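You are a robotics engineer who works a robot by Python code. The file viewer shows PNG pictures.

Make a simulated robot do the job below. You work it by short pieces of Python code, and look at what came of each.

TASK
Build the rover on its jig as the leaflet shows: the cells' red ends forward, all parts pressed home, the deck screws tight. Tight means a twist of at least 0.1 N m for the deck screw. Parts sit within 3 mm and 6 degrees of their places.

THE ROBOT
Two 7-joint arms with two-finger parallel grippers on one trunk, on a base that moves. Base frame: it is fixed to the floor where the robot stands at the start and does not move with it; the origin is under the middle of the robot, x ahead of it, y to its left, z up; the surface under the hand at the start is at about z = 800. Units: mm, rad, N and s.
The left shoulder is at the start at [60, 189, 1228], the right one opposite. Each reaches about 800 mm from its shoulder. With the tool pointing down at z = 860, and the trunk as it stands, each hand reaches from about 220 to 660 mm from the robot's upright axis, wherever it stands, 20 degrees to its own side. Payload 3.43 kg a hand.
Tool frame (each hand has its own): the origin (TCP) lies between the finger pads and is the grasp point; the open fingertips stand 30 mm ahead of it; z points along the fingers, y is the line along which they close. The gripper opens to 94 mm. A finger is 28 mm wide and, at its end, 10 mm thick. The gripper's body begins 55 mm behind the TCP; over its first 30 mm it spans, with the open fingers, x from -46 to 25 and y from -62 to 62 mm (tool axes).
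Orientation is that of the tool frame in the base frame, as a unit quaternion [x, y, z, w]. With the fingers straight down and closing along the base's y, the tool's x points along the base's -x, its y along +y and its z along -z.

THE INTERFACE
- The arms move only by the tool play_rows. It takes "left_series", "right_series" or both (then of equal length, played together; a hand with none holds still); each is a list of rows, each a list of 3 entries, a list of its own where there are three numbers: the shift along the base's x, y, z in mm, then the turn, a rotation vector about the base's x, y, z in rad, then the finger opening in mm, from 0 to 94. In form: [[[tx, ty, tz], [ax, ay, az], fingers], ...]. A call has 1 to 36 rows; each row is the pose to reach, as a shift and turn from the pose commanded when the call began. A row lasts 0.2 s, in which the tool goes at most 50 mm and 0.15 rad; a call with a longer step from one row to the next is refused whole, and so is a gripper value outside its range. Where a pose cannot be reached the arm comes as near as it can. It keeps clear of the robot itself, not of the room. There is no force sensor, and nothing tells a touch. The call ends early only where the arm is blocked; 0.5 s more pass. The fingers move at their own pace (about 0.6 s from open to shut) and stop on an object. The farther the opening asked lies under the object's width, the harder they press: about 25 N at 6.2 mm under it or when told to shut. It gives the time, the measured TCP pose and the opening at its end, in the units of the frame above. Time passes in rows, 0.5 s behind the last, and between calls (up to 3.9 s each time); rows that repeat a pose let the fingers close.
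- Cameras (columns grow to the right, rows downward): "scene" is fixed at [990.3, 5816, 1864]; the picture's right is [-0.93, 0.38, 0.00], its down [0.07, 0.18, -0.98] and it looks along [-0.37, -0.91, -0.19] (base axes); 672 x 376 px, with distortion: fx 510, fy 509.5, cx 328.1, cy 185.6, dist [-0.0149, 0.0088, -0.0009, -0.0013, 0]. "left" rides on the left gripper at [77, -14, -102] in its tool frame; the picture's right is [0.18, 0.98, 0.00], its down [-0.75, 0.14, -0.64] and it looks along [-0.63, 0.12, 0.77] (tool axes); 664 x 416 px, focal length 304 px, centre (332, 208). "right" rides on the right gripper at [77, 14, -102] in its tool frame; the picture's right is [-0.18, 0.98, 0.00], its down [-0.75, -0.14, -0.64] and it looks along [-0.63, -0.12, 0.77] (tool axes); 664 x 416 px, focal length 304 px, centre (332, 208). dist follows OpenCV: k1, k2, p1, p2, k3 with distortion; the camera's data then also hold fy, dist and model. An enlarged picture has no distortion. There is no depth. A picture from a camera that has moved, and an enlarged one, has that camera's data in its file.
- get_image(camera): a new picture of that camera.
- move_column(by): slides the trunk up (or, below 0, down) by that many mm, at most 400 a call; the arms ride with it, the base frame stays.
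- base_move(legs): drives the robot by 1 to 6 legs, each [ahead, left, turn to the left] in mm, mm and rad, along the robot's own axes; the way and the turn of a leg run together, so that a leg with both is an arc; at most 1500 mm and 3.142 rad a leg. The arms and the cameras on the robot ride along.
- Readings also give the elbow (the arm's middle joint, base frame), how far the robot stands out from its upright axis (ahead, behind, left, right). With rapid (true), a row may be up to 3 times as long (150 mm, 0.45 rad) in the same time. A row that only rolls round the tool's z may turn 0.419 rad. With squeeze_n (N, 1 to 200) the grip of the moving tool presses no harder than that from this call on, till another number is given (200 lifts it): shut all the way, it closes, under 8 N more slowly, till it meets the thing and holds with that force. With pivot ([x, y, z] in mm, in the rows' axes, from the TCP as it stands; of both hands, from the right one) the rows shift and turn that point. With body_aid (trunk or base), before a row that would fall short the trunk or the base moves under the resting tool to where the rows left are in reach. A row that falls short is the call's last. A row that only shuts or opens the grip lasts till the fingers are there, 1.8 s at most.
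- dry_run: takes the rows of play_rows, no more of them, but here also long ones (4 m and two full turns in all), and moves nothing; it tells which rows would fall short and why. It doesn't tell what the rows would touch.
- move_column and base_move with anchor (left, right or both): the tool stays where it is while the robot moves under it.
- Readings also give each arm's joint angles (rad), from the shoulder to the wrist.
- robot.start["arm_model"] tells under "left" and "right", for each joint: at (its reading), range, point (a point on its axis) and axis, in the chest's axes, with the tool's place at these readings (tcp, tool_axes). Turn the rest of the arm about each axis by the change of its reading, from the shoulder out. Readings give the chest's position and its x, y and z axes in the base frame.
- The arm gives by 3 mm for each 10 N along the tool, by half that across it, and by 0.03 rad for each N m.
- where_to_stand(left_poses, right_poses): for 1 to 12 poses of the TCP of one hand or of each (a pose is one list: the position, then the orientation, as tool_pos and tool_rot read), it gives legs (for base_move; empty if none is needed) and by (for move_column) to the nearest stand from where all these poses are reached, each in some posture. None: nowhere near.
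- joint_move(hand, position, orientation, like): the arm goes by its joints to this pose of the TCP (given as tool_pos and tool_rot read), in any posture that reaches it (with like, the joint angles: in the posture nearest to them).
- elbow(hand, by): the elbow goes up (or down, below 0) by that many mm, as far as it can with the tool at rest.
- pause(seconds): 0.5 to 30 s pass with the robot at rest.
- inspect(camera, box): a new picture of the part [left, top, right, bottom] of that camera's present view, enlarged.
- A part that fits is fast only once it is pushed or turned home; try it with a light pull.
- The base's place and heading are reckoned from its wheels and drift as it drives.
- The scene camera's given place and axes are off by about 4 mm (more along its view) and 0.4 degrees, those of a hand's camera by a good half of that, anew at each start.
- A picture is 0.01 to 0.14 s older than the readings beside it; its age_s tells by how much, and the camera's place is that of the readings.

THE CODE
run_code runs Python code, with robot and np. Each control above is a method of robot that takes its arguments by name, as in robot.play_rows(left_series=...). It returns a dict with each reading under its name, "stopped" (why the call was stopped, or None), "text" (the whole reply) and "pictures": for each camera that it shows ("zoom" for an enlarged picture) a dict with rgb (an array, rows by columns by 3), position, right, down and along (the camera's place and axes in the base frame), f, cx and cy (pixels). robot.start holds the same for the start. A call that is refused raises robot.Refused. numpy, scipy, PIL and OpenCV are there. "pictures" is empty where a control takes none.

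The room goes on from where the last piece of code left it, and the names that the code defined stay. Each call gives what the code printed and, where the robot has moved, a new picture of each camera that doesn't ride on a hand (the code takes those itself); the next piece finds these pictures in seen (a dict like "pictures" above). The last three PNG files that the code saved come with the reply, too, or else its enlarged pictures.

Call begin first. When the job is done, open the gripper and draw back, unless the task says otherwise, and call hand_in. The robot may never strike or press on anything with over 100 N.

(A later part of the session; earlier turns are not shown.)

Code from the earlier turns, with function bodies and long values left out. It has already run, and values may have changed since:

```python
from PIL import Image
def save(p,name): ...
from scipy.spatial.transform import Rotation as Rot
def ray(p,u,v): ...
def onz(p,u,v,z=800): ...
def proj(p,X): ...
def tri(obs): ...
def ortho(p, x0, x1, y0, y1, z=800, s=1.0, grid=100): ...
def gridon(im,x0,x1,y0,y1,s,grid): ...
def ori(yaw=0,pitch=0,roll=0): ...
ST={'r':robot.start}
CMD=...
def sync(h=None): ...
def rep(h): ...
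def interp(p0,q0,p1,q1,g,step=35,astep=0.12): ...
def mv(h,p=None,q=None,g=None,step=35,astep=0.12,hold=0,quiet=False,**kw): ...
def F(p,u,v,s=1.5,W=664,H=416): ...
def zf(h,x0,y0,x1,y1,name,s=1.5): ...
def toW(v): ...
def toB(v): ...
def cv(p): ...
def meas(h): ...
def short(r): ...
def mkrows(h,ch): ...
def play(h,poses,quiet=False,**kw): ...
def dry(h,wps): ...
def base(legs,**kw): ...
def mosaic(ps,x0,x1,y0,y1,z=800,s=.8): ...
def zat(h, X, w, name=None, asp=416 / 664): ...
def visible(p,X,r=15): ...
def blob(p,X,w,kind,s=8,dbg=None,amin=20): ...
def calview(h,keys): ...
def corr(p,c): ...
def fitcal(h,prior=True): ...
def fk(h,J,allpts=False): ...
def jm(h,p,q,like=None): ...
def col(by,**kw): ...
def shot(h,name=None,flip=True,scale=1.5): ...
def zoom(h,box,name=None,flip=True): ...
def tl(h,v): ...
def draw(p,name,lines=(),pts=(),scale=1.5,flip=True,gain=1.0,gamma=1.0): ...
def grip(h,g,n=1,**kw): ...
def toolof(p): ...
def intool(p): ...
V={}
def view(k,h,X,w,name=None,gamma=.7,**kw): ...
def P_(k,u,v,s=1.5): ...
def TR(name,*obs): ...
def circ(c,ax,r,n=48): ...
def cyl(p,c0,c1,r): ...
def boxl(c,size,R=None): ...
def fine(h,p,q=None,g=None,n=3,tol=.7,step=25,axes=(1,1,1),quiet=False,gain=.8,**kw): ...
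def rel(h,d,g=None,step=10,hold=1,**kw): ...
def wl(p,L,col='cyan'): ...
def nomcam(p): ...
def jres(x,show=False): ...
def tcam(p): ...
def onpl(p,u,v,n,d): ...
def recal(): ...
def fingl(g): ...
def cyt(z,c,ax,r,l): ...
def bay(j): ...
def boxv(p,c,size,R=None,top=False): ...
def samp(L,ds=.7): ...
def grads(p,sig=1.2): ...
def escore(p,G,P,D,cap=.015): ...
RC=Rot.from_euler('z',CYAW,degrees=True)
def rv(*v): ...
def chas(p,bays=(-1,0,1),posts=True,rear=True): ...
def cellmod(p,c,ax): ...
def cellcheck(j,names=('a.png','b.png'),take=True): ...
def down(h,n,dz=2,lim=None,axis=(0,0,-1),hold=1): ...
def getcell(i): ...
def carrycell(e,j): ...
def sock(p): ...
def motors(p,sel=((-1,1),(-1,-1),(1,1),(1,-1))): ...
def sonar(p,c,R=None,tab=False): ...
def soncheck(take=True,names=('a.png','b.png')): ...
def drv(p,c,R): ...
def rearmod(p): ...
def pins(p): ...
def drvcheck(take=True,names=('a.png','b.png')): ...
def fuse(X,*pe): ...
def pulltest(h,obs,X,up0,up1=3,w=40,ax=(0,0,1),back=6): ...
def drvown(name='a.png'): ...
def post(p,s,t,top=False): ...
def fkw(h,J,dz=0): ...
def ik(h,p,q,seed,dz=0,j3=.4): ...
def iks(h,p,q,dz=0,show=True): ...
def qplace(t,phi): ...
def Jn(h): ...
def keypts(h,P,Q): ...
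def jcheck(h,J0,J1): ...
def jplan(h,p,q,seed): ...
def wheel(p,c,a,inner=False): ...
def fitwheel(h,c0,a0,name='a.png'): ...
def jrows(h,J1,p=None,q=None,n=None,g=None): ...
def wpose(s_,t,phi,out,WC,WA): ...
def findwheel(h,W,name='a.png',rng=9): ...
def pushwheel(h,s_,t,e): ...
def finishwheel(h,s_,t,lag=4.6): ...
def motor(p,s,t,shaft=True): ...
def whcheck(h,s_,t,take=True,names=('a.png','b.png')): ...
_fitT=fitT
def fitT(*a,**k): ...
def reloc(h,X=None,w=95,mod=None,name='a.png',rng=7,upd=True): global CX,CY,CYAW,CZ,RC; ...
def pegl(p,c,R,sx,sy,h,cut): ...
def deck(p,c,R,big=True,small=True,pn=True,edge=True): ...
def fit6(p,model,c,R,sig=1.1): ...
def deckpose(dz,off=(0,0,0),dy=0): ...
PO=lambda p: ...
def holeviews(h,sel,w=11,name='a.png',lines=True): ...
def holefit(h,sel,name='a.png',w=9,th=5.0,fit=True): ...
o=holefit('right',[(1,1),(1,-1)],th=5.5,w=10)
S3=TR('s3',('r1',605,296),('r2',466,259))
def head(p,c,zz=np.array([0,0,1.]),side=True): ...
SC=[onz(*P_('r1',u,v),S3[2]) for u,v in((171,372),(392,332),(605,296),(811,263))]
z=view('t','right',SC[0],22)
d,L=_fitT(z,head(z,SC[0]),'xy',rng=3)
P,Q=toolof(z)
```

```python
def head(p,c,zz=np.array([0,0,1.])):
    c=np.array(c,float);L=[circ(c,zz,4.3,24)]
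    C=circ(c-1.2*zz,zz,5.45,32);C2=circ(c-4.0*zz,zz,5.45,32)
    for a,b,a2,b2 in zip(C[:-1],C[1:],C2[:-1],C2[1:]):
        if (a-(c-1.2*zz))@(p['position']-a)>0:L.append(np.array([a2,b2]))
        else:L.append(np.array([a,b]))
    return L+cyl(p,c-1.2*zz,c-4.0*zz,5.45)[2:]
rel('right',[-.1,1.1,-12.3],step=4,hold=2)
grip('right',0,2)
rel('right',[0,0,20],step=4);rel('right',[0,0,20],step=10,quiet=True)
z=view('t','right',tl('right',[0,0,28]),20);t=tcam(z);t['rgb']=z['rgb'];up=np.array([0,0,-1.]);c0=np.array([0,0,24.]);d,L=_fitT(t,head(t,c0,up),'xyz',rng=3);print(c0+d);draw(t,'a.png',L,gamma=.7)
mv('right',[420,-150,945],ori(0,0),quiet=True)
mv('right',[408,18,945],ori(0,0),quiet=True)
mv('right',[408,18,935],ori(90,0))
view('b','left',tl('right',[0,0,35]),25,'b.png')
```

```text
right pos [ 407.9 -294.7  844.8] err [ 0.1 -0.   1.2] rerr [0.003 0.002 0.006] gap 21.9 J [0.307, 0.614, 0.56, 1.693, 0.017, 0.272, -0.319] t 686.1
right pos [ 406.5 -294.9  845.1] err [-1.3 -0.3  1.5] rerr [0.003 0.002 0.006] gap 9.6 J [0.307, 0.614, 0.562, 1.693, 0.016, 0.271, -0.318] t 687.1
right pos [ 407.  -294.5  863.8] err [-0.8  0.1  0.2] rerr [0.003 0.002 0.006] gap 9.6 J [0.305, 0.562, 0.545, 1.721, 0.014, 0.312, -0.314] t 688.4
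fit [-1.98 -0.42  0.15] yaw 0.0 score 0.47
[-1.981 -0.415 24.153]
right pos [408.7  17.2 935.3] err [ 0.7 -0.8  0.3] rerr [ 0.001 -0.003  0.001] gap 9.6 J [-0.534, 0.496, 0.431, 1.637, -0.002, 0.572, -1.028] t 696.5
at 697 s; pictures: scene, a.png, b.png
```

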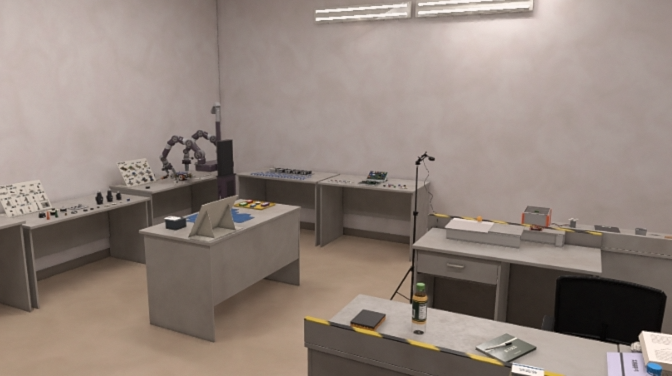

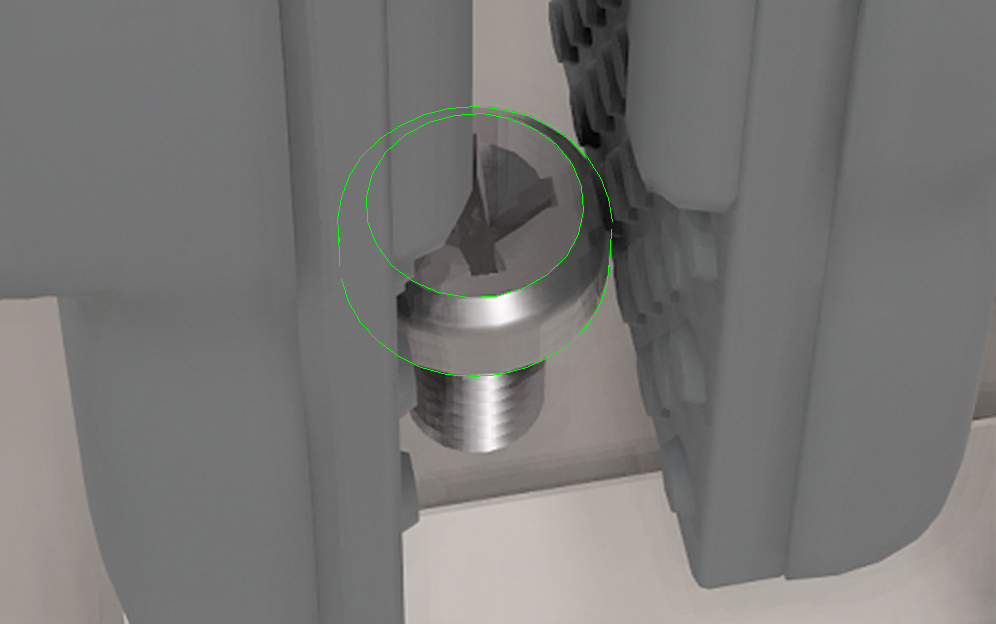

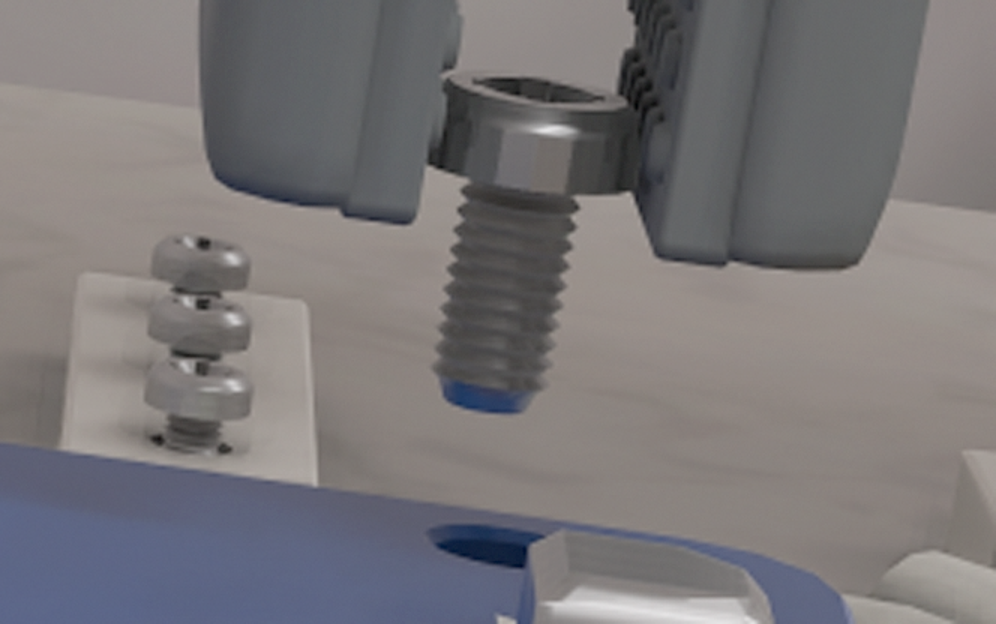

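```python
DH=45.6
SCT=np.array([-2.0,0,24.2])
def shank(p,c,zz=np.array([0,0,1.])):
    return cyl(p,c-4*zz,c-15*zz,2.8)[2:]+[circ(c-16*zz,zz,2.1,16)]
def sccheck(s_,t,names=('a.png','b.png'),w=(30,22)):
    Hc=rv(45*s_,49*t,DH)
    za=view('a','right',Hc+[0,0,4],w[0]);zb=view('b','left',Hc+[0,0,8],w[1])
    dk=lambda p:deck(p,rv(0,0,DH),RC,big=False,pn=False,small=False)
    d,L1=fitT(za,dk(za)+[circ(Hc-[0,0,.7],[0,0,1],3.5,24)],'xy',rng=4);P,Q=toolof(za);c=P+Q.apply(SCT);ea=c-[0,0,16]-Hc-d
    draw(za,names[0],L1+[(l,'cyan') for l in head(za,c)+shank(za,c)],gamma=.6)
    d,L1=fitT(zb,[circ(Hc,[0,0,1],4.1,24),circ(Hc-[0,0,.7],[0,0,1],3.5,24)],'xz',rng=4);c=Hc+d+ea+[0,0,16];e,L2=fitT(zb,shank(zb,c),'xz',rng=3)
    draw(zb,names[1],L1+[(l,'cyan') for l in L2],gamma=.6);print('own',ea.round(1),'obs',(ea+e).round(1))
    return fuse(Hc,(za,ea),(zb,ea+e))
def scpose(s_,t,dz,yaw=0):
    Q=ori(yaw,0);return rv(45*s_,49*t,DH+16+dz)-Q.apply(SCT),Q
p,q=scpose(-1,-1,4)
mv('right',p+[0,-1,6],q,quiet=True)
mv('left',[395,215,930],ori(-90,32),quiet=True)
fine('right',p+[0,-1,0],q,step=5)
e=sccheck(-1,-1)
```

```text
right at [405.5  17.8 931.3] e [-0.1 -1.2 -0.1] re [-0.009  0.005  0.002] off [-0.1  0.1  0.3] it 2 gap 9.6 J [-0.541, 0.503, 0.44, 1.627, -0.007, 0.578, 0.555]
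own [-0.3 -0.8  4.4] obs [ 0.8 -0.8  3.2]
FUSED [ 0.62 -0.94  3.08]
at 703 s; pictures: scene, a.png, b.png
```

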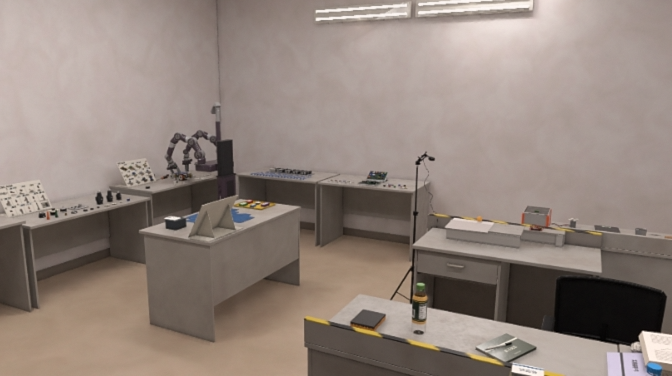

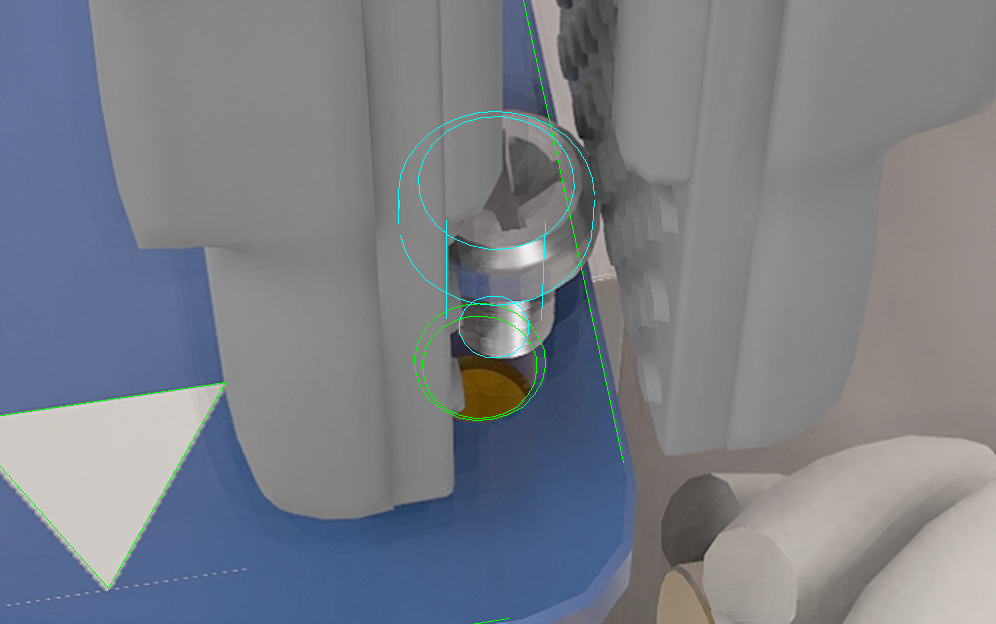

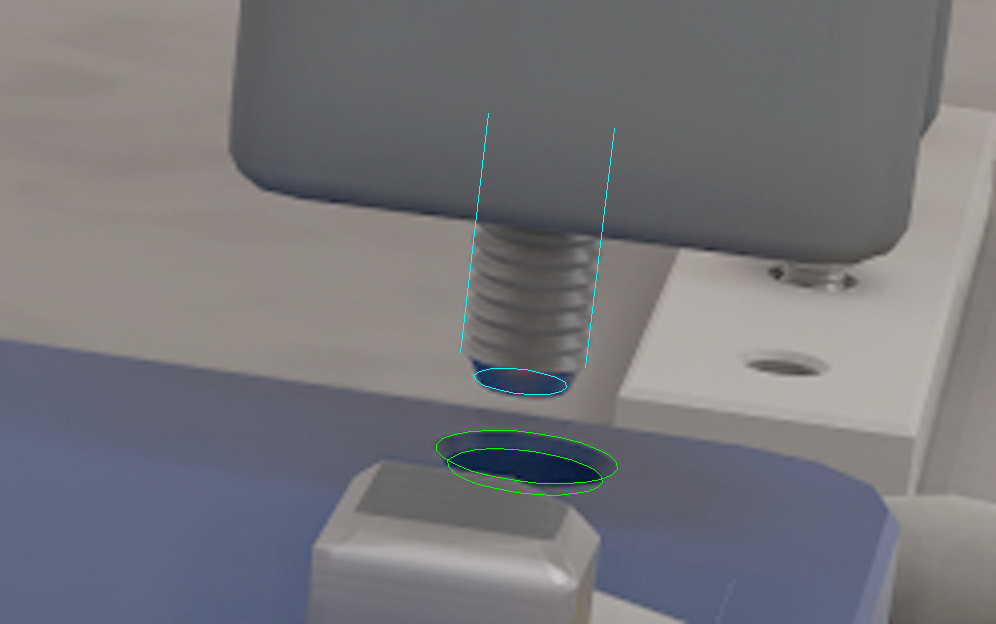

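```python
SCT=np.array([-2.2,-.45,24.4])
rel('right',[-.5,1.4,-1],hold=2)
e=sccheck(-1,-1,names=(None,None))
rel('right',[-e[0]*.7,-e[1]*.7,0],quiet=True)
down('right',8,1.5,lim=1.8)
e=sccheck(-1,-1)
```

```text
right pos [404.7  21.1 929.4] err [-0.2  0.7 -1.3] rerr [-0.006  0.002  0.002] gap 9.6 J [-0.546, 0.506, 0.442, 1.625, -0.007, 0.574, 0.56] t 703.5
own [-0.3  0.9  2.4] obs [0.1 0.9 1.8]
FUSED [0.12 0.84 1.75]
 cmd [404.8  19.9 929.2] at [405.   19.8 928.5] err [ 0.2 -0.1 -0.7] lag -0.7 rerr [-0.006  0.002  0.002] gap 9.6
 cmd [404.8  19.9 927.7] at [404.7  19.6 927.6] err [-0.1 -0.3 -0.1] lag -0.1 rerr [-0.007 -0.001  0.002] gap 9.6
 cmd [404.8  19.9 926.2] at [405.3  20.3 927.9] err [0.5 0.4 1.7] lag 1.7 rerr [-0.006  0.002  0.002] gap 9.6
 cmd [404.8  19.9 924.7] at [404.7  19.7 925.2] err [-0.1 -0.2  0.5] lag 0.5 rerr [-0.007 -0.001  0.002] gap 9.6
 cmd [404.8  19.9 923.2] at [404.3  20.3 923. ] err [-0.5  0.4 -0.2] lag -0.2 rerr [-0.006  0.002  0.002] gap 9.6
 cmd [404.8  19.9 921.7] at [404.4  20.  920. ] err [-0.5  0.1 -1.7] lag -1.7 rerr [-0.006  0.002  0.002] gap 9.6
 cmd [404.8  19.9 920.2] at [404.4  20.  920. ] err [-0.5  0.1 -0.2] lag -0.2 rerr [-0.006  0.002  0.002] gap 9.6
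 cmd [404.8  19.9 918.7] at [404.4  20.  920. ] err [-0.5  0.1  1.3] lag 1.3 rerr [-0.006  0.002  0.002] gap 9.6
own [-0.7  0.3 -6.9] obs [-1.8  0.3 -8.4]
FUSED [-1.07  0.34 -7.96]
at 709 s; pictures: scene, a.png, b.png
```

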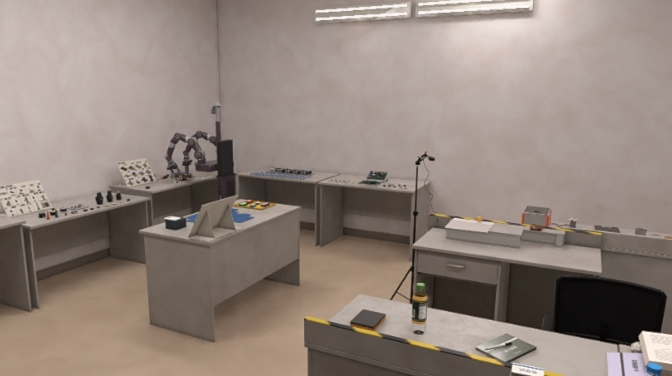

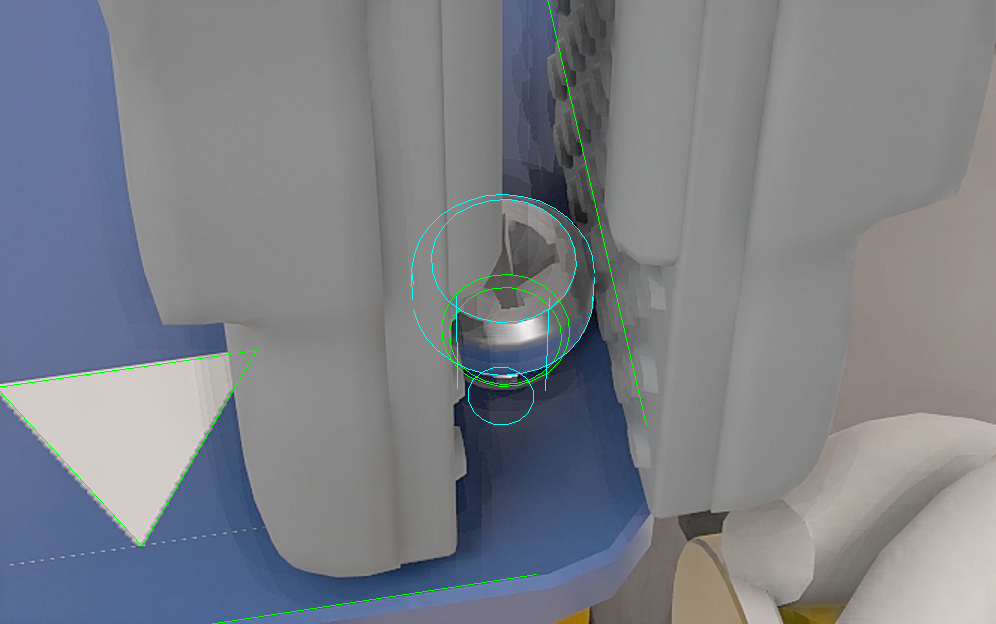

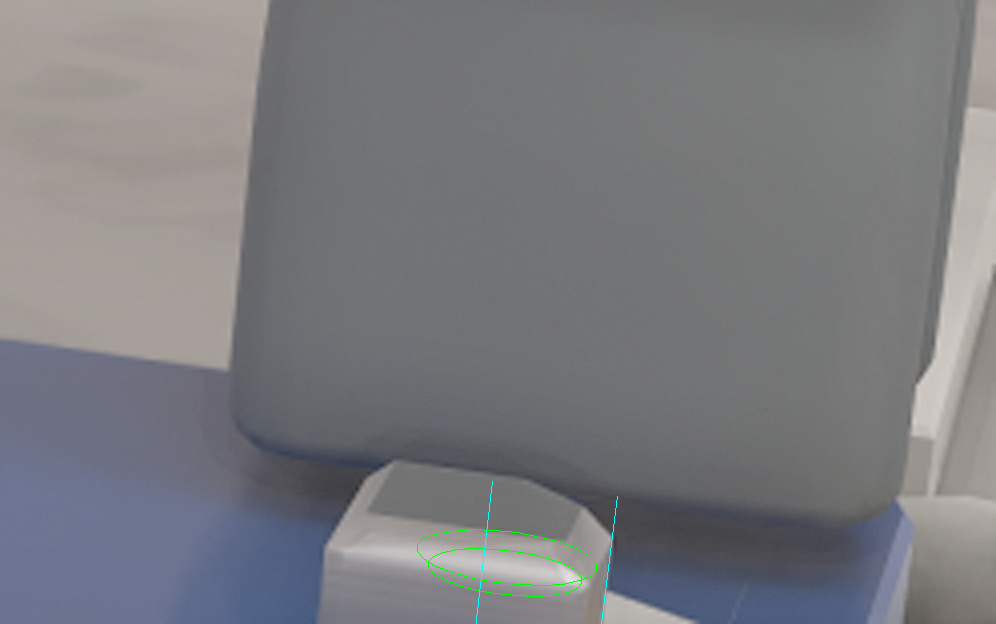

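```python
def turn(h,deg,ax_tool=(0,0,0),dz=0,step=.13,hold=1,quiet=False):
    p0,q0,g=CMD[h];o=q0.apply(np.array(ax_tool,float));o[2]=0;A=p0+o;th=np.radians(deg);n=int(np.ceil(abs(th)/step));ps=[]
    for k in range(1,n+1):
        R=Rot.from_euler('z',th*k/n);ps.append((A-R.apply(o)+[0,0,dz*k/n],R*q0,g))
    ps+=[ps[-1]]*hold
    m=max(1,int(2.8/(abs(th)/n)))
    for i in range(0,len(ps),m):
        if not play(h,ps[i:i+m],quiet=quiet or i+m<len(ps)):return False
    return True
turn('right',-128,SCT,dz=-.4)
rel('right',[0,0,1],quiet=True);grip('right',17,2,quiet=True)
rel('right',[0,0,12],step=6,quiet=True)
turn('right',128,SCT,quiet=True)
def headfit(h,X,name=None,w=25,axes='xy',rng=3,k='t'):
    z=view(k,h,X,w);d,L=fitT(z,head(z,X),axes,rng=rng)
    if name: draw(z,name,L,gamma=.6)
    return z,X+d
view('b','left',rv(-45,-49,DH+5),22,'b.png');view('a','right',rv(-45,-49,DH+5),22,'a.png')
```

```text
right pos [407.9  20.5 919.4] err [-0.7 -0.3  1.1] rerr [ 0.001 -0.003  0.003] gap 9.6 J [-0.538, 0.525, 0.459, 1.607, 0.005, 0.541, 2.777] t 713.0
at 719 s; pictures: scene, b.png, a.png
```

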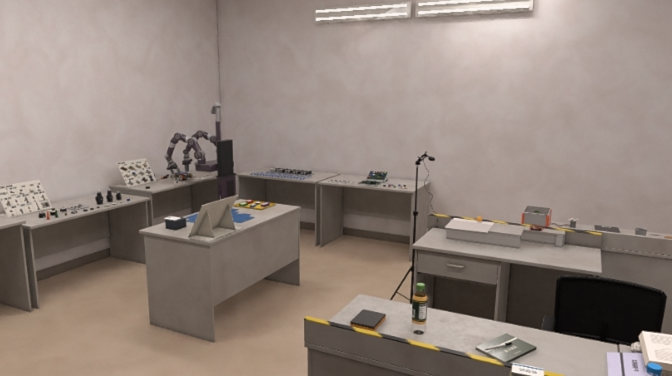

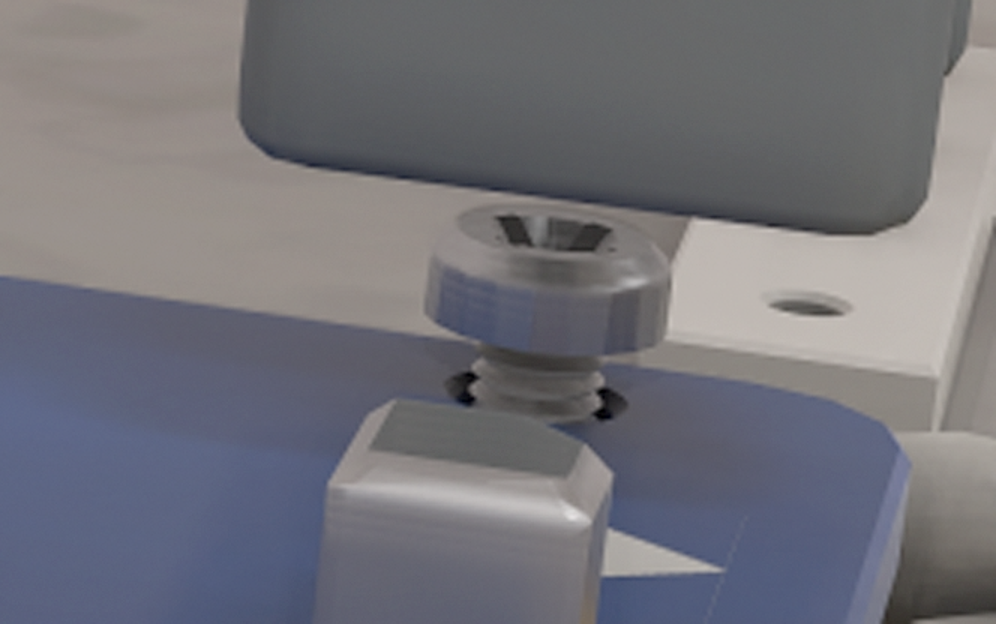

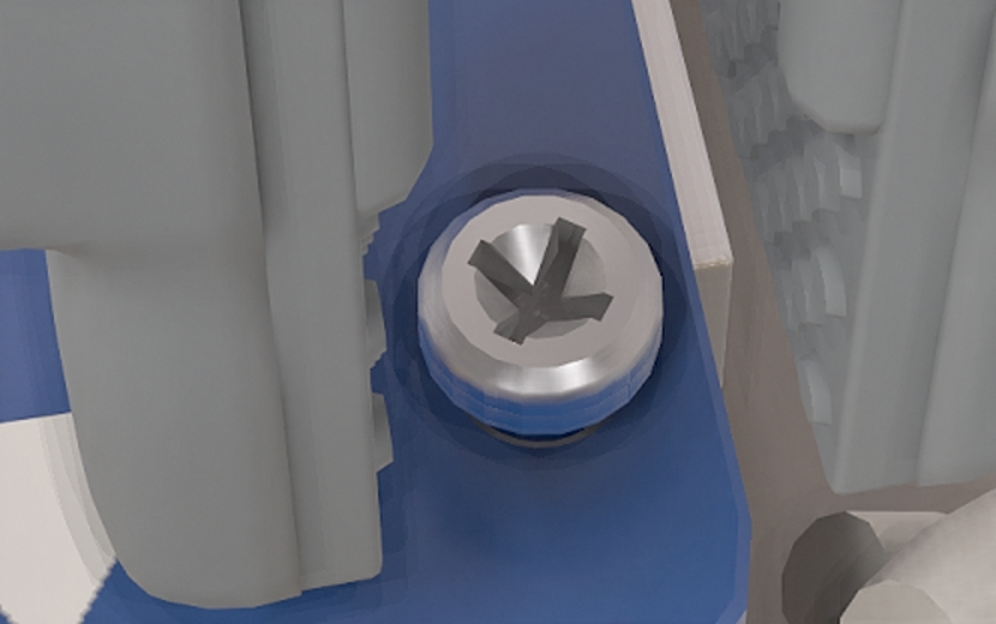

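```python
AX={(-1,-1):(CMD['right'][0]+CMD['right'][1].apply(SCT))[:2]};print(AX)
def pickscrew(i):
    global SCT
    mv('right',[CMD['right'][0][0],CMD['right'][0][1],950],quiet=True)
    mv('right',[420,-150,950],ori(0,0),g=21,quiet=True)
    mv('right',[SC[i][0],SC[i][1]+.8,890],ori(0,0),quiet=True)
    fine('right',[SC[i][0]+.5,SC[i][1]+.8,S3[2]+36],ori(0,0),quiet=True)
    z,X=headfit('right',SC[i],w=22,rng=4);e=X-toolof(z)[0];print('screw-tool',e.round(1));assert np.abs(e[:2]).max()<4
    rel('right',[e[0]+.8,e[1],-12.5],step=4,hold=2,quiet=True)
    grip('right',0,2,quiet=True);print('gap',ST['r']['right_finger_gap'])
    rel('right',[0,0,20],step=4,quiet=True);rel('right',[0,0,25],step=12,quiet=True)
    z=view('t','right',tl('right',[0,0,28]),20);t=tcam(z);t['rgb']=z['rgb'];c0=np.array([0,-.4,24.]);d,L=fitT(t,head(t,c0,np.array([0,0,-1.])),'xy',rng=3.5);SCT=c0+d;print('in hand',SCT.round(1));draw(t,'c.png',L,gamma=.7,scale=1)
def carryscrew(s_,t,obs):
    mv('left',obs,ori(-90,32),quiet=True)
    mv('right',[420,-150,950],ori(0,0),quiet=True)
    p,q=scpose(s_,t,4)
    mv('right',[p[0],p[1],950],q,quiet=True)
    fine('right',p+[-.5,0,0],q,step=6)
    return sccheck(s_,t)
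pickscrew(1)
e=carryscrew(1,1,[490,300,935])
```

```text
{(-1, -1): array([406.918,  19.401])}
screw-tool [ -1.5  -0.6 -35.7]
gap 9.8
in hand [ 0.  -0.3 24. ]
STOPPED None ['left hand out of reach, approached as far as the arm can: row 4 (row 4: joint 6 at its end (1 is at the shoulder); short by 30.0 mm and 0.0 rad)']
left pos [467.8 280.2 934. ] err [-22.2 -19.8  -1. ] rerr [-0.     0.001 -0.001] gap 94.0 J [0.45, 0.82, 0.195, 1.508, 0.607, 0.981, -2.468] t 732.4
right at [499.  116.8 931. ] e [-0.1  0.4 -0.2] re [ 0.004  0.002 -0.   ] off [ 0.1 -0.8 -0.5] it 1 gap 9.8 J [-0.602, 1.0, 0.127, 1.077, 0.002, 0.935, 0.611]
own [-0.3  0.5  4.8] obs [1.1 0.5 1.9]
FUSED [1.2  0.25 1.89]
at 739 s; pictures: scene, c.png, a.png, b.png
```

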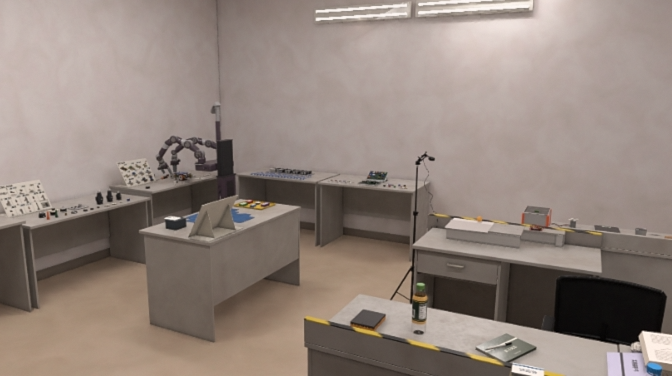

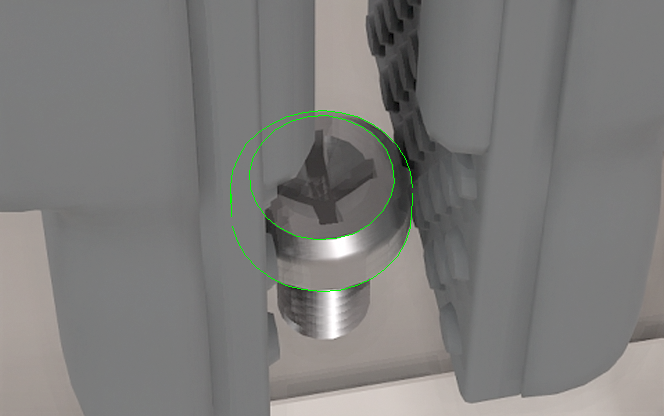

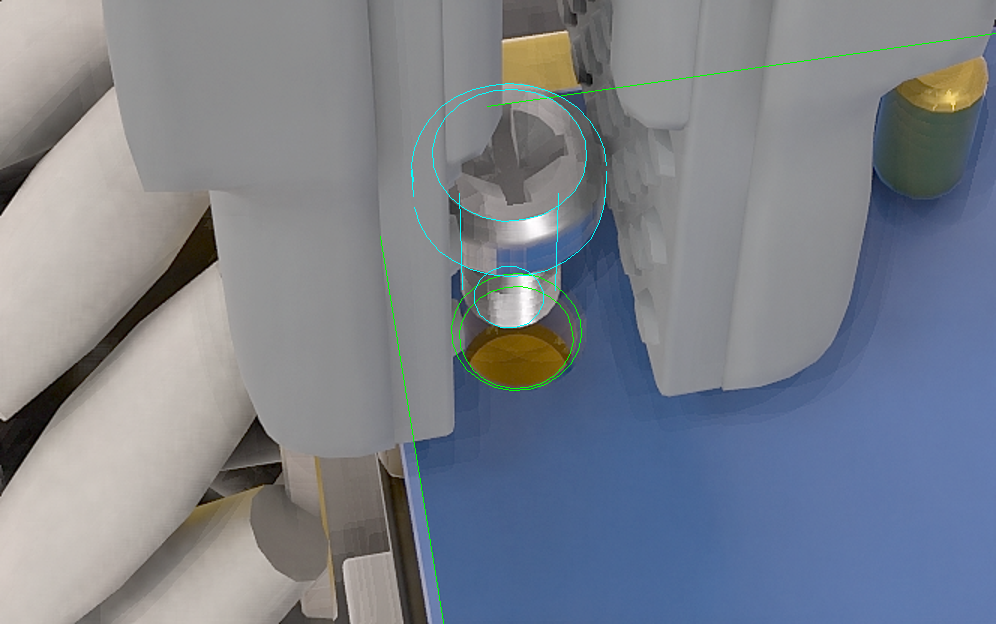

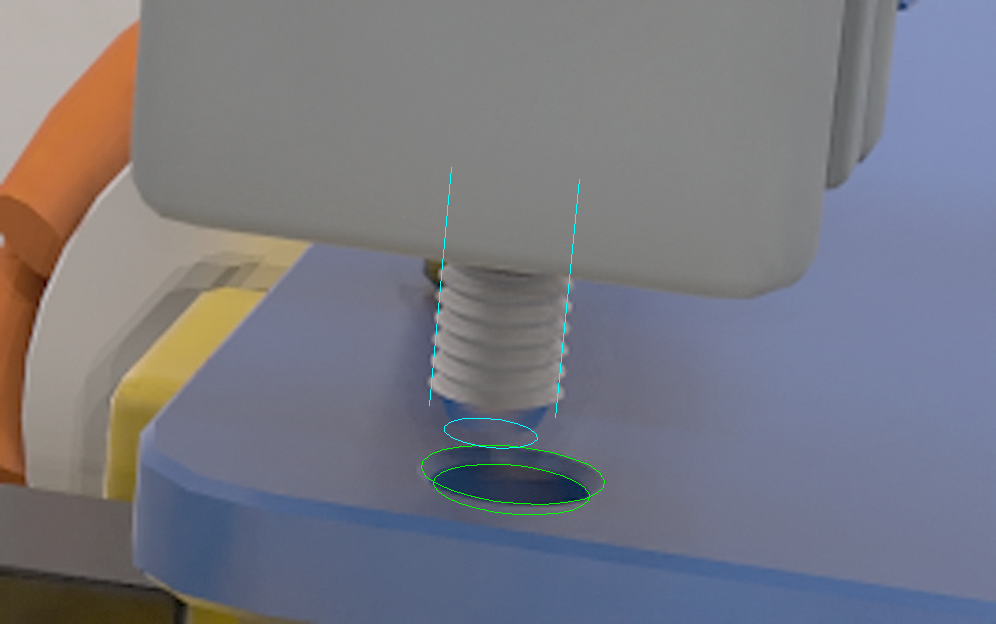

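```python
def insertscrew(s_,t,e,deg=-120):
    rel('right',[-e[0]*.85,-e[1]*.85,-max(0,e[2]-2.2)],hold=2,quiet=True)
    e=sccheck(s_,t,names=(None,None))
    rel('right',[-e[0]*.7,-e[1]*.7,0],quiet=True);z0=meas('right')[0][2]
    rel('right',[0,0,-3],step=1.5,quiet=True)
    down('right',6,1.5,lim=2.2)
    z1=meas('right')[0][2];print('travel',z0-z1)
    if z0-z1<7.5: sccheck(s_,t);return False
    rel('right',[0,0,z1-1.5-CMD['right'][0][2]],quiet=True)
    turn('right',deg,SCT,dz=-.4)
    rel('right',[0,0,1],quiet=True);grip('right',15,2,quiet=True)
    rel('right',[0,0,13],step=5,quiet=True)
    turn('right',-deg,SCT,quiet=True)
    AX[(s_,t)]=(CMD['right'][0]+CMD['right'][1].apply(SCT))[:2]
    a=view('b','left',rv(45*s_,49*t,DH+5),22);b=view('a','right',rv(45*s_,49*t,DH+5),22)
    Image.fromarray(np.hstack([draw(a,None,gamma=.6,scale=1),draw(b,None,gamma=.6,scale=1)])).save('a.png');return True
ok=insertscrew(1,1,e)
```

```text
own [-1.4 -0.1  3.5] obs [-0.2 -0.1  1.5]
FUSED [-0.25 -0.3   1.41]
 cmd [498.3 115.6 926.2] at [497.7 117.  926.7] err [-0.6  1.4  0.5] lag 0.5 rerr [ 0.004  0.002 -0.   ] gap 9.8
 cmd [498.3 115.6 924.7] at [498.6 116.1 924.9] err [0.4 0.5 0.2] lag 0.2 rerr [ 0.003  0.003 -0.   ] gap 9.8
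 cmd [498.3 115.6 923.2] at [499.1 116.5 924.2] err [0.9 0.9 1. ] lag 1.0 rerr [ 0.002  0.001 -0.   ] gap 9.8
 cmd [498.3 115.6 921.7] at [498.9 116.4 922.8] err [0.7 0.8 1.1] lag 1.1 rerr [ 0.002  0.001 -0.   ] gap 9.8
 cmd [498.3 115.6 920.2] at [499.6 115.3 921.2] err [ 1.4 -0.3  1. ] lag 1.0 rerr [ 0.001  0.003 -0.   ] gap 9.8
 cmd [498.3 115.6 918.7] at [499.6 115.2 921.1] err [ 1.3 -0.4  2.4] lag 2.4 rerr [ 0.003  0.003 -0.   ] gap 9.8
travel 10.299999999999955
right pos [499.7 114.8 920.7] err [ 1.3 -0.3  1.5] rerr [ 0.002 -0.004 -0.002] gap 9.8 J [-0.602, 1.0, 0.159, 1.07, 0.0, 0.906, 2.709] t 748.9
at 755 s; pictures: scene, a.png
```

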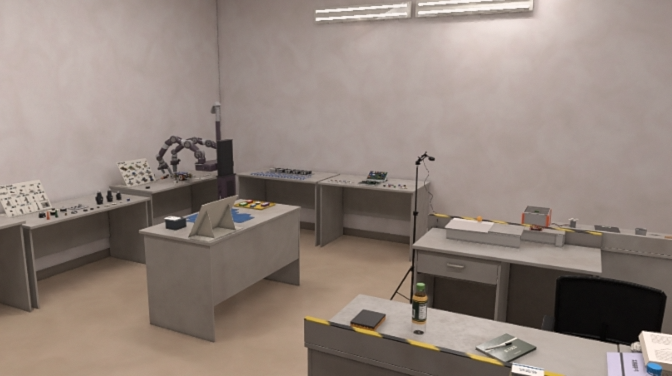

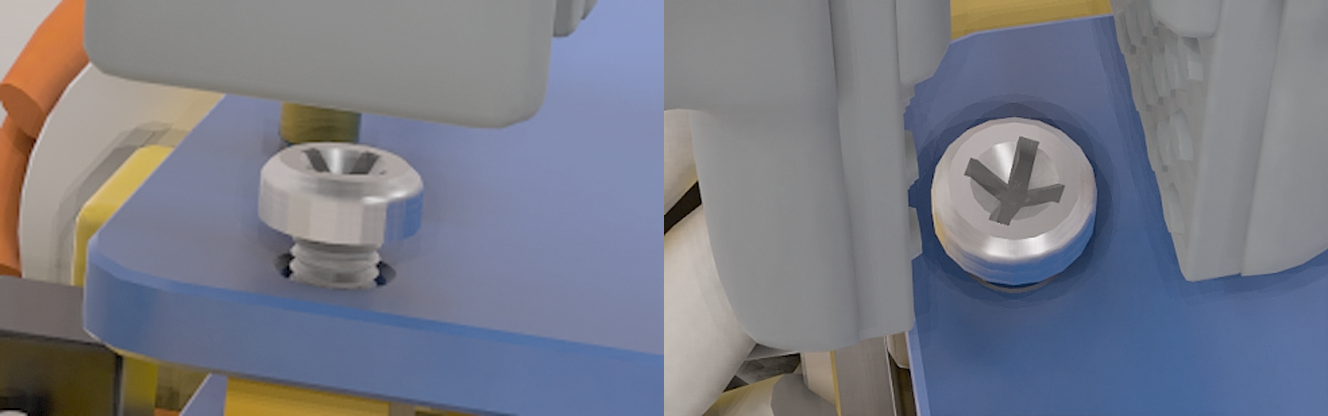

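```python
pickscrew(2)
e=carryscrew(-1,1,[410,280,932])
```

```text
screw-tool [ -1.1  -0.2 -36.9]
gap 9.9
in hand [ 1.1 -0.2 24. ]
right at [409.9 118.9 931.6] e [-0.1  0.8  0.4] re [-0.002 -0.005  0.003] off [-1.5 -0.3 -0.6] it 2 gap 9.9 J [-0.721, 0.696, 0.353, 1.372, -0.007, 0.716, 0.735]
own [1.5 0.7 5.1] obs [0.3 0.7 2.5]
FUSED [1.26 0.71 3.11]
at 776 s; pictures: scene, c.png, a.png, b.png
```

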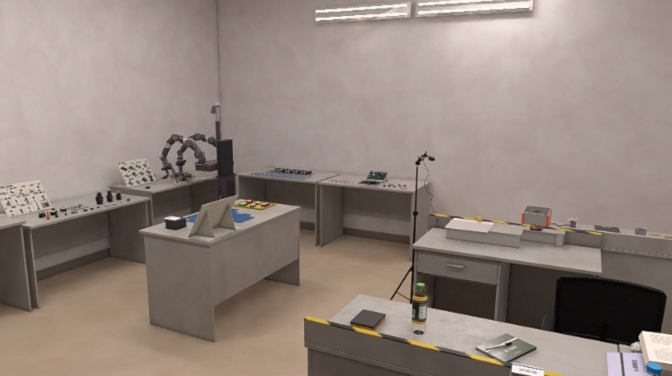

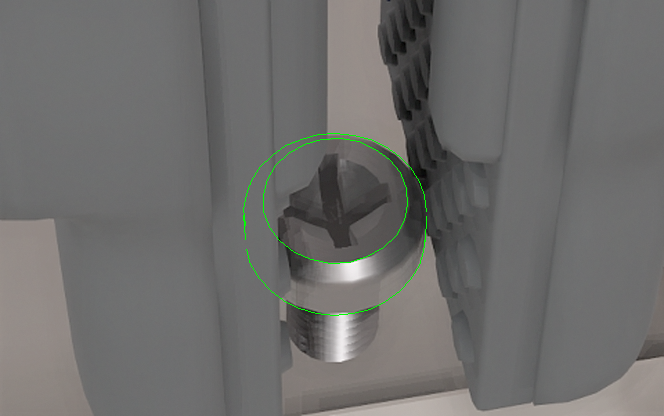

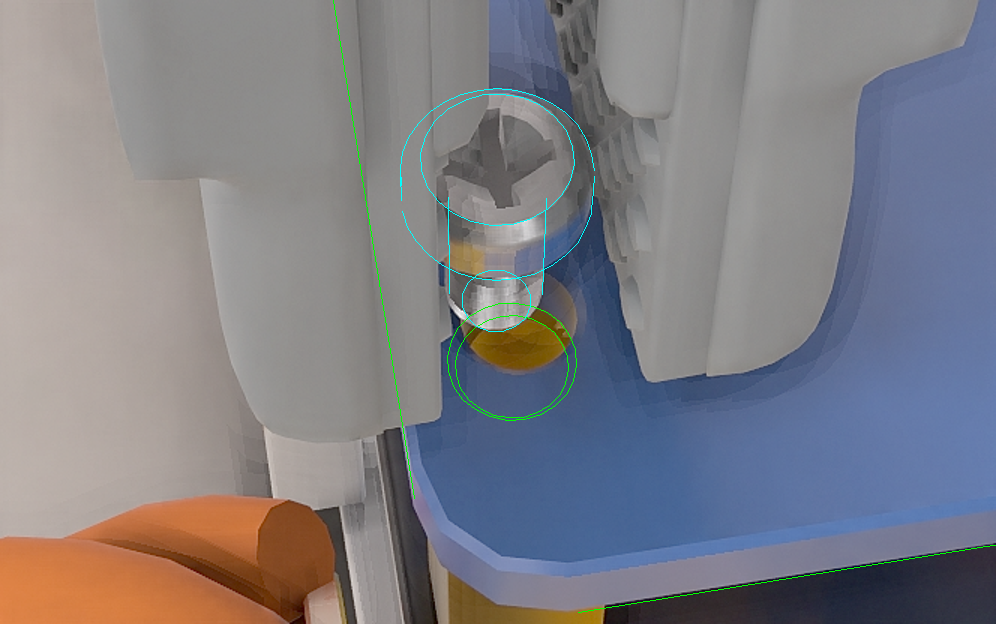

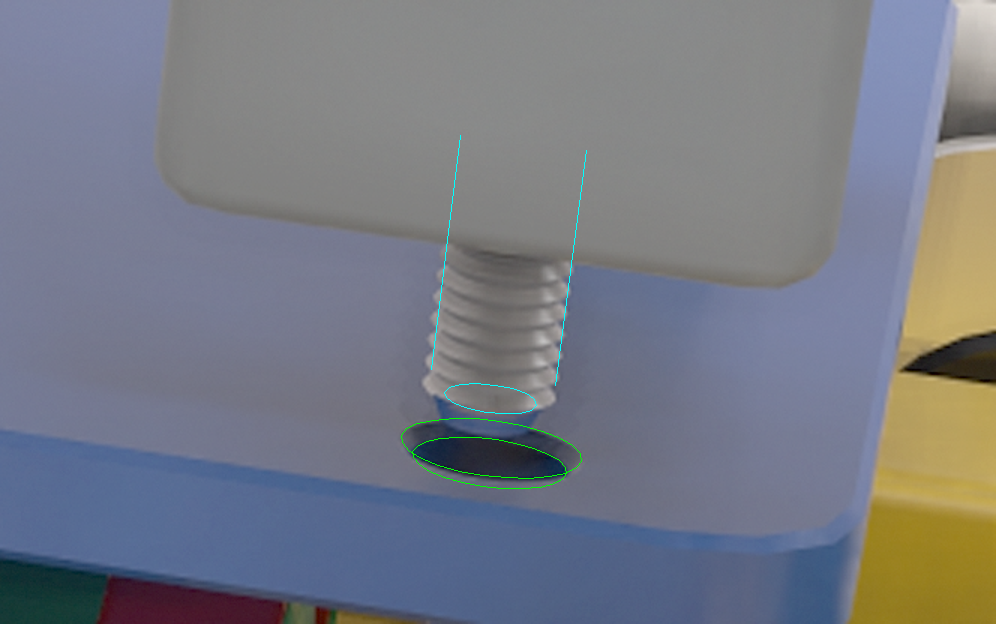

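```python
def sccheck(s_,t,names=('a.png','b.png'),w=(24,22)):
    Hc=rv(45*s_,49*t,DH)
    za=view('a','right',Hc+[0,0,4],w[0]);zb=view('b','left',Hc+[0,0,8],w[1])
    arc=lambda c,r:[l for l in [circ(c,[0,0,1],r,32)[i:i+2] for i in range(32)] if l.mean(0)[0]<c[0]+1 and l.mean(0)[1]<c[1]+2.5]
    d,L1=fitT(za,arc(Hc,4.1)+arc(Hc-[0,0,.7],3.5)+[np.array([rv(45*s_-8,56.3*t,DH),rv(45*s_+8,56.3*t,DH)])],'xy',rng=3);P,Q=toolof(za);c=P+Q.apply(SCT);ea=c-[0,0,16]-Hc-d
    draw(za,names[0],L1+[(l,'cyan') for l in head(za,c)+shank(za,c)],gamma=.6)
    d,L1=fitT(zb,[circ(Hc,[0,0,1],4.1,24),circ(Hc-[0,0,.7],[0,0,1],3.5,24)],'xz',rng=4);c=Hc+d+ea+[0,0,16]
    e,L2=fitT(zb,cyl(zb,c-[0,0,7],c-[0,0,14.6],2.8)[2:]+[l for l in [circ(c-[0,0,16],[0,0,1],2.1,16)[i:i+2] for i in range(16)] if l.mean(0)[1]<c[1]],'xz',rng=4)
    draw(zb,names[1],L1+[(l,'cyan') for l in L2],gamma=.6);print('own',ea.round(1),'obs',(ea+e).round(1))
    return fuse(Hc,(za,ea),(zb,ea+e))
rel('right',[-.3,-.9,.5],hold=2)
e=sccheck(-1,1)
```

```text
right pos [408.6 116.9 932. ] err [ 0.4 -0.   0.9] rerr [-0.005 -0.005  0.003] gap 9.9 J [-0.719, 0.695, 0.354, 1.375, -0.007, 0.714, 0.733] t 776.3
own [-1.4  0.3  4.5] obs [0.5 0.3 0.4]
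FUSED [ 0.63 -0.1   0.37]
at 776 s; pictures: scene, a.png, b.png
```

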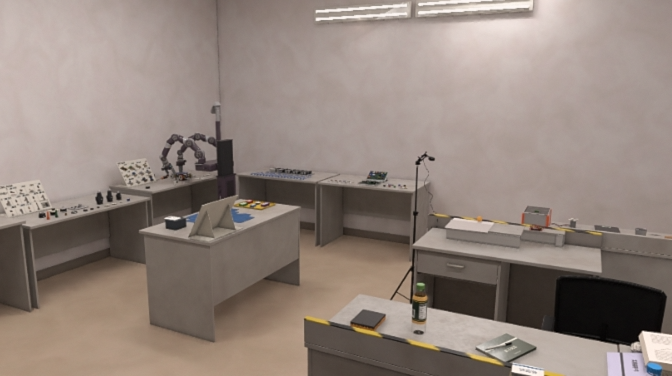

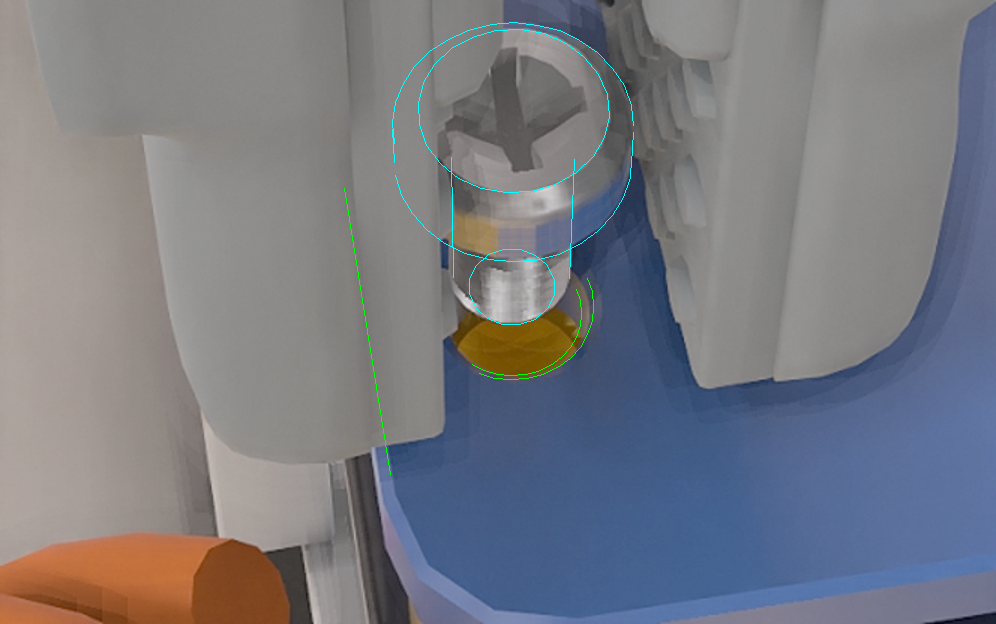

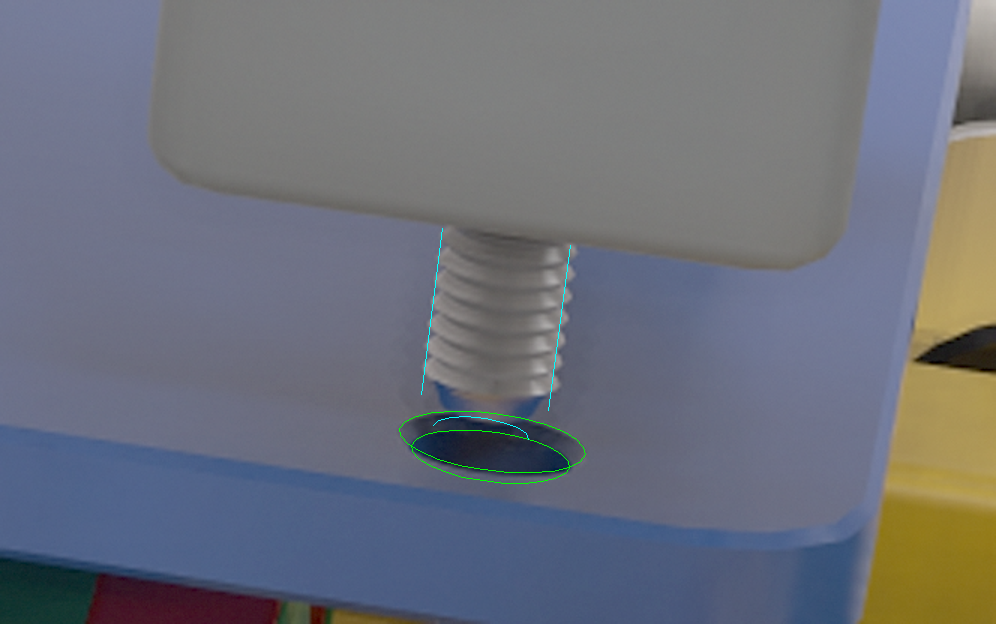

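```python
def sccheck(s_,t,names=('a.png','b.png'),w=(24,22)):
    Hc=rv(45*s_,49*t,DH)
    za=view('a','right',Hc+[0,0,4],w[0]);zb=view('b','left',Hc+[0,0,8],w[1])
    arc=lambda c,r:[l for l in [circ(c,[0,0,1],r,32)[i:i+2] for i in range(32)] if l.mean(0)[0]<c[0]+1 and l.mean(0)[1]<c[1]+2.5]
    d,L1=fitT(za,arc(Hc,4.1)+arc(Hc-[0,0,.7],3.5)+[np.array([rv(45*s_-8,56.3*t,DH),rv(45*s_+8,56.3*t,DH)])],'xy',rng=3);P,Q=toolof(za);c=P+Q.apply(SCT);ea=c-[0,0,16]-Hc-d
    draw(za,names[0],L1+[(l,'cyan') for l in head(za,c)+shank(za,c)],gamma=.6)
    d,L1=fitT(zb,[circ(Hc,[0,0,1],4.1,24),circ(Hc-[0,0,.7],[0,0,1],3.5,24)],'xz',rng=4);c=Hc+d+ea+[0,0,16]
    half=lambda c,r:[l for l in [circ(c,[0,0,1],r,16)[i:i+2] for i in range(16)] if l.mean(0)[1]>c[1]]
    e,L2=fitT(zb,cyl(zb,c-[0,0,8],c-[0,0,14.5],2.8)[2:]+half(c-[0,0,16],2.1)+half(c-[0,0,14.5],2.8),'xz',rng=4)
    draw(zb,names[1],L1+[(l,'cyan') for l in L2],gamma=.6);print('own',ea.round(1),'obs',(ea+e).round(1))
    return fuse(Hc,(za,ea),(zb,ea+e))
ok=insertscrew(-1,1,np.array([.3,0,1.6]),deg=-115)
```

```text
own [-2.2  0.1  4.7] obs [-0.4  0.1  1.5]
FUSED [-0.41 -0.22  1.4 ]
 cmd [408.3 117.  926.6] at [411.  118.1 927. ] err [2.8 1.1 0.4] lag 0.4 rerr [-0.005 -0.005  0.003] gap 9.9
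 cmd [408.3 117.  925.1] at [410.  117.2 923.3] err [ 1.7  0.1 -1.8] lag -1.8 rerr [-0.005 -0.005  0.003] gap 9.9
 cmd [408.3 117.  923.6] at [409.7 116.2 924. ] err [ 1.5 -0.9  0.4] lag 0.4 rerr [-0.005 -0.005  0.003] gap 9.9
 cmd [408.3 117.  922.1] at [408.6 116.9 921.3] err [ 0.3 -0.1 -0.8] lag -0.8 rerr [-0.007 -0.004  0.003] gap 9.9
 cmd [408.3 117.  920.6] at [408.6 116.9 921.3] err [ 0.3 -0.1  0.7] lag 0.7 rerr [-0.005 -0.005  0.003] gap 9.9
 cmd [408.3 117.  919.1] at [408.5 117.  921.3] err [ 0.2 -0.   2.2] lag 2.2 rerr [-0.007 -0.004  0.003] gap 9.9
travel 10.200000000000045
right pos [408.1 116.8 920.8] err [1.3 0.9 1.4] rerr [-0.001  0.003  0.001] gap 9.9 J [-0.719, 0.709, 0.374, 1.361, -0.003, 0.7, 2.737] t 786.1
at 792 s; pictures: scene, a.png
```

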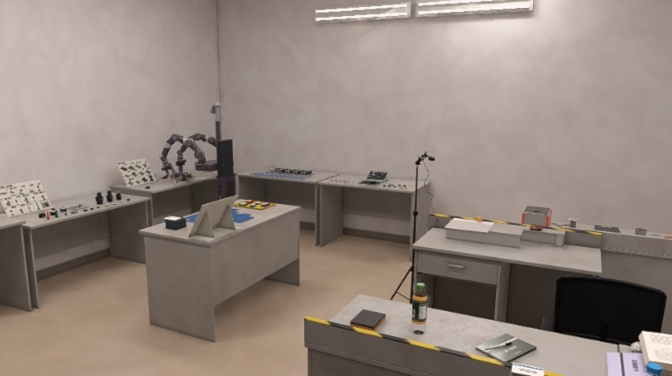

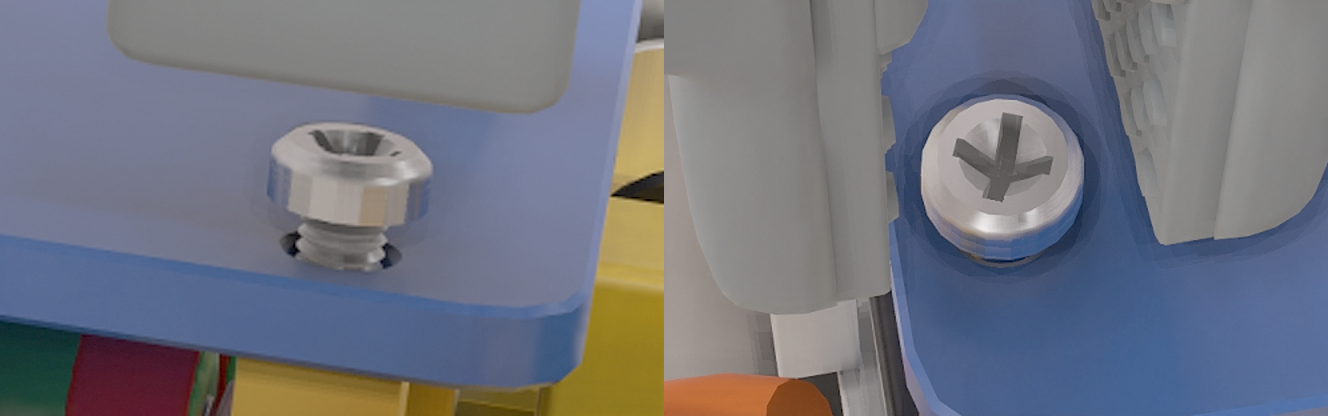

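```python
pickscrew(3)
e=carryscrew(1,-1,[455,235,928])
```

```text
screw-tool [ -1.5  -1.  -36.7]
gap 9.6
in hand [ 1.6 -0.2 24. ]
right at [498.5  18.3 931.5] e [-0.2 -0.1  0.3] re [-0.001  0.002  0.002] off [-1.3 -1.1 -1. ] it 2 gap 9.6 J [-0.436, 0.75, 0.349, 1.257, -0.002, 0.785, 0.447]
own [0.2 0.7 3.5] obs [1.1 0.7 1.7]
FUSED [1.16 0.51 1.64]
at 811 s; pictures: scene, c.png, a.png, b.png
```

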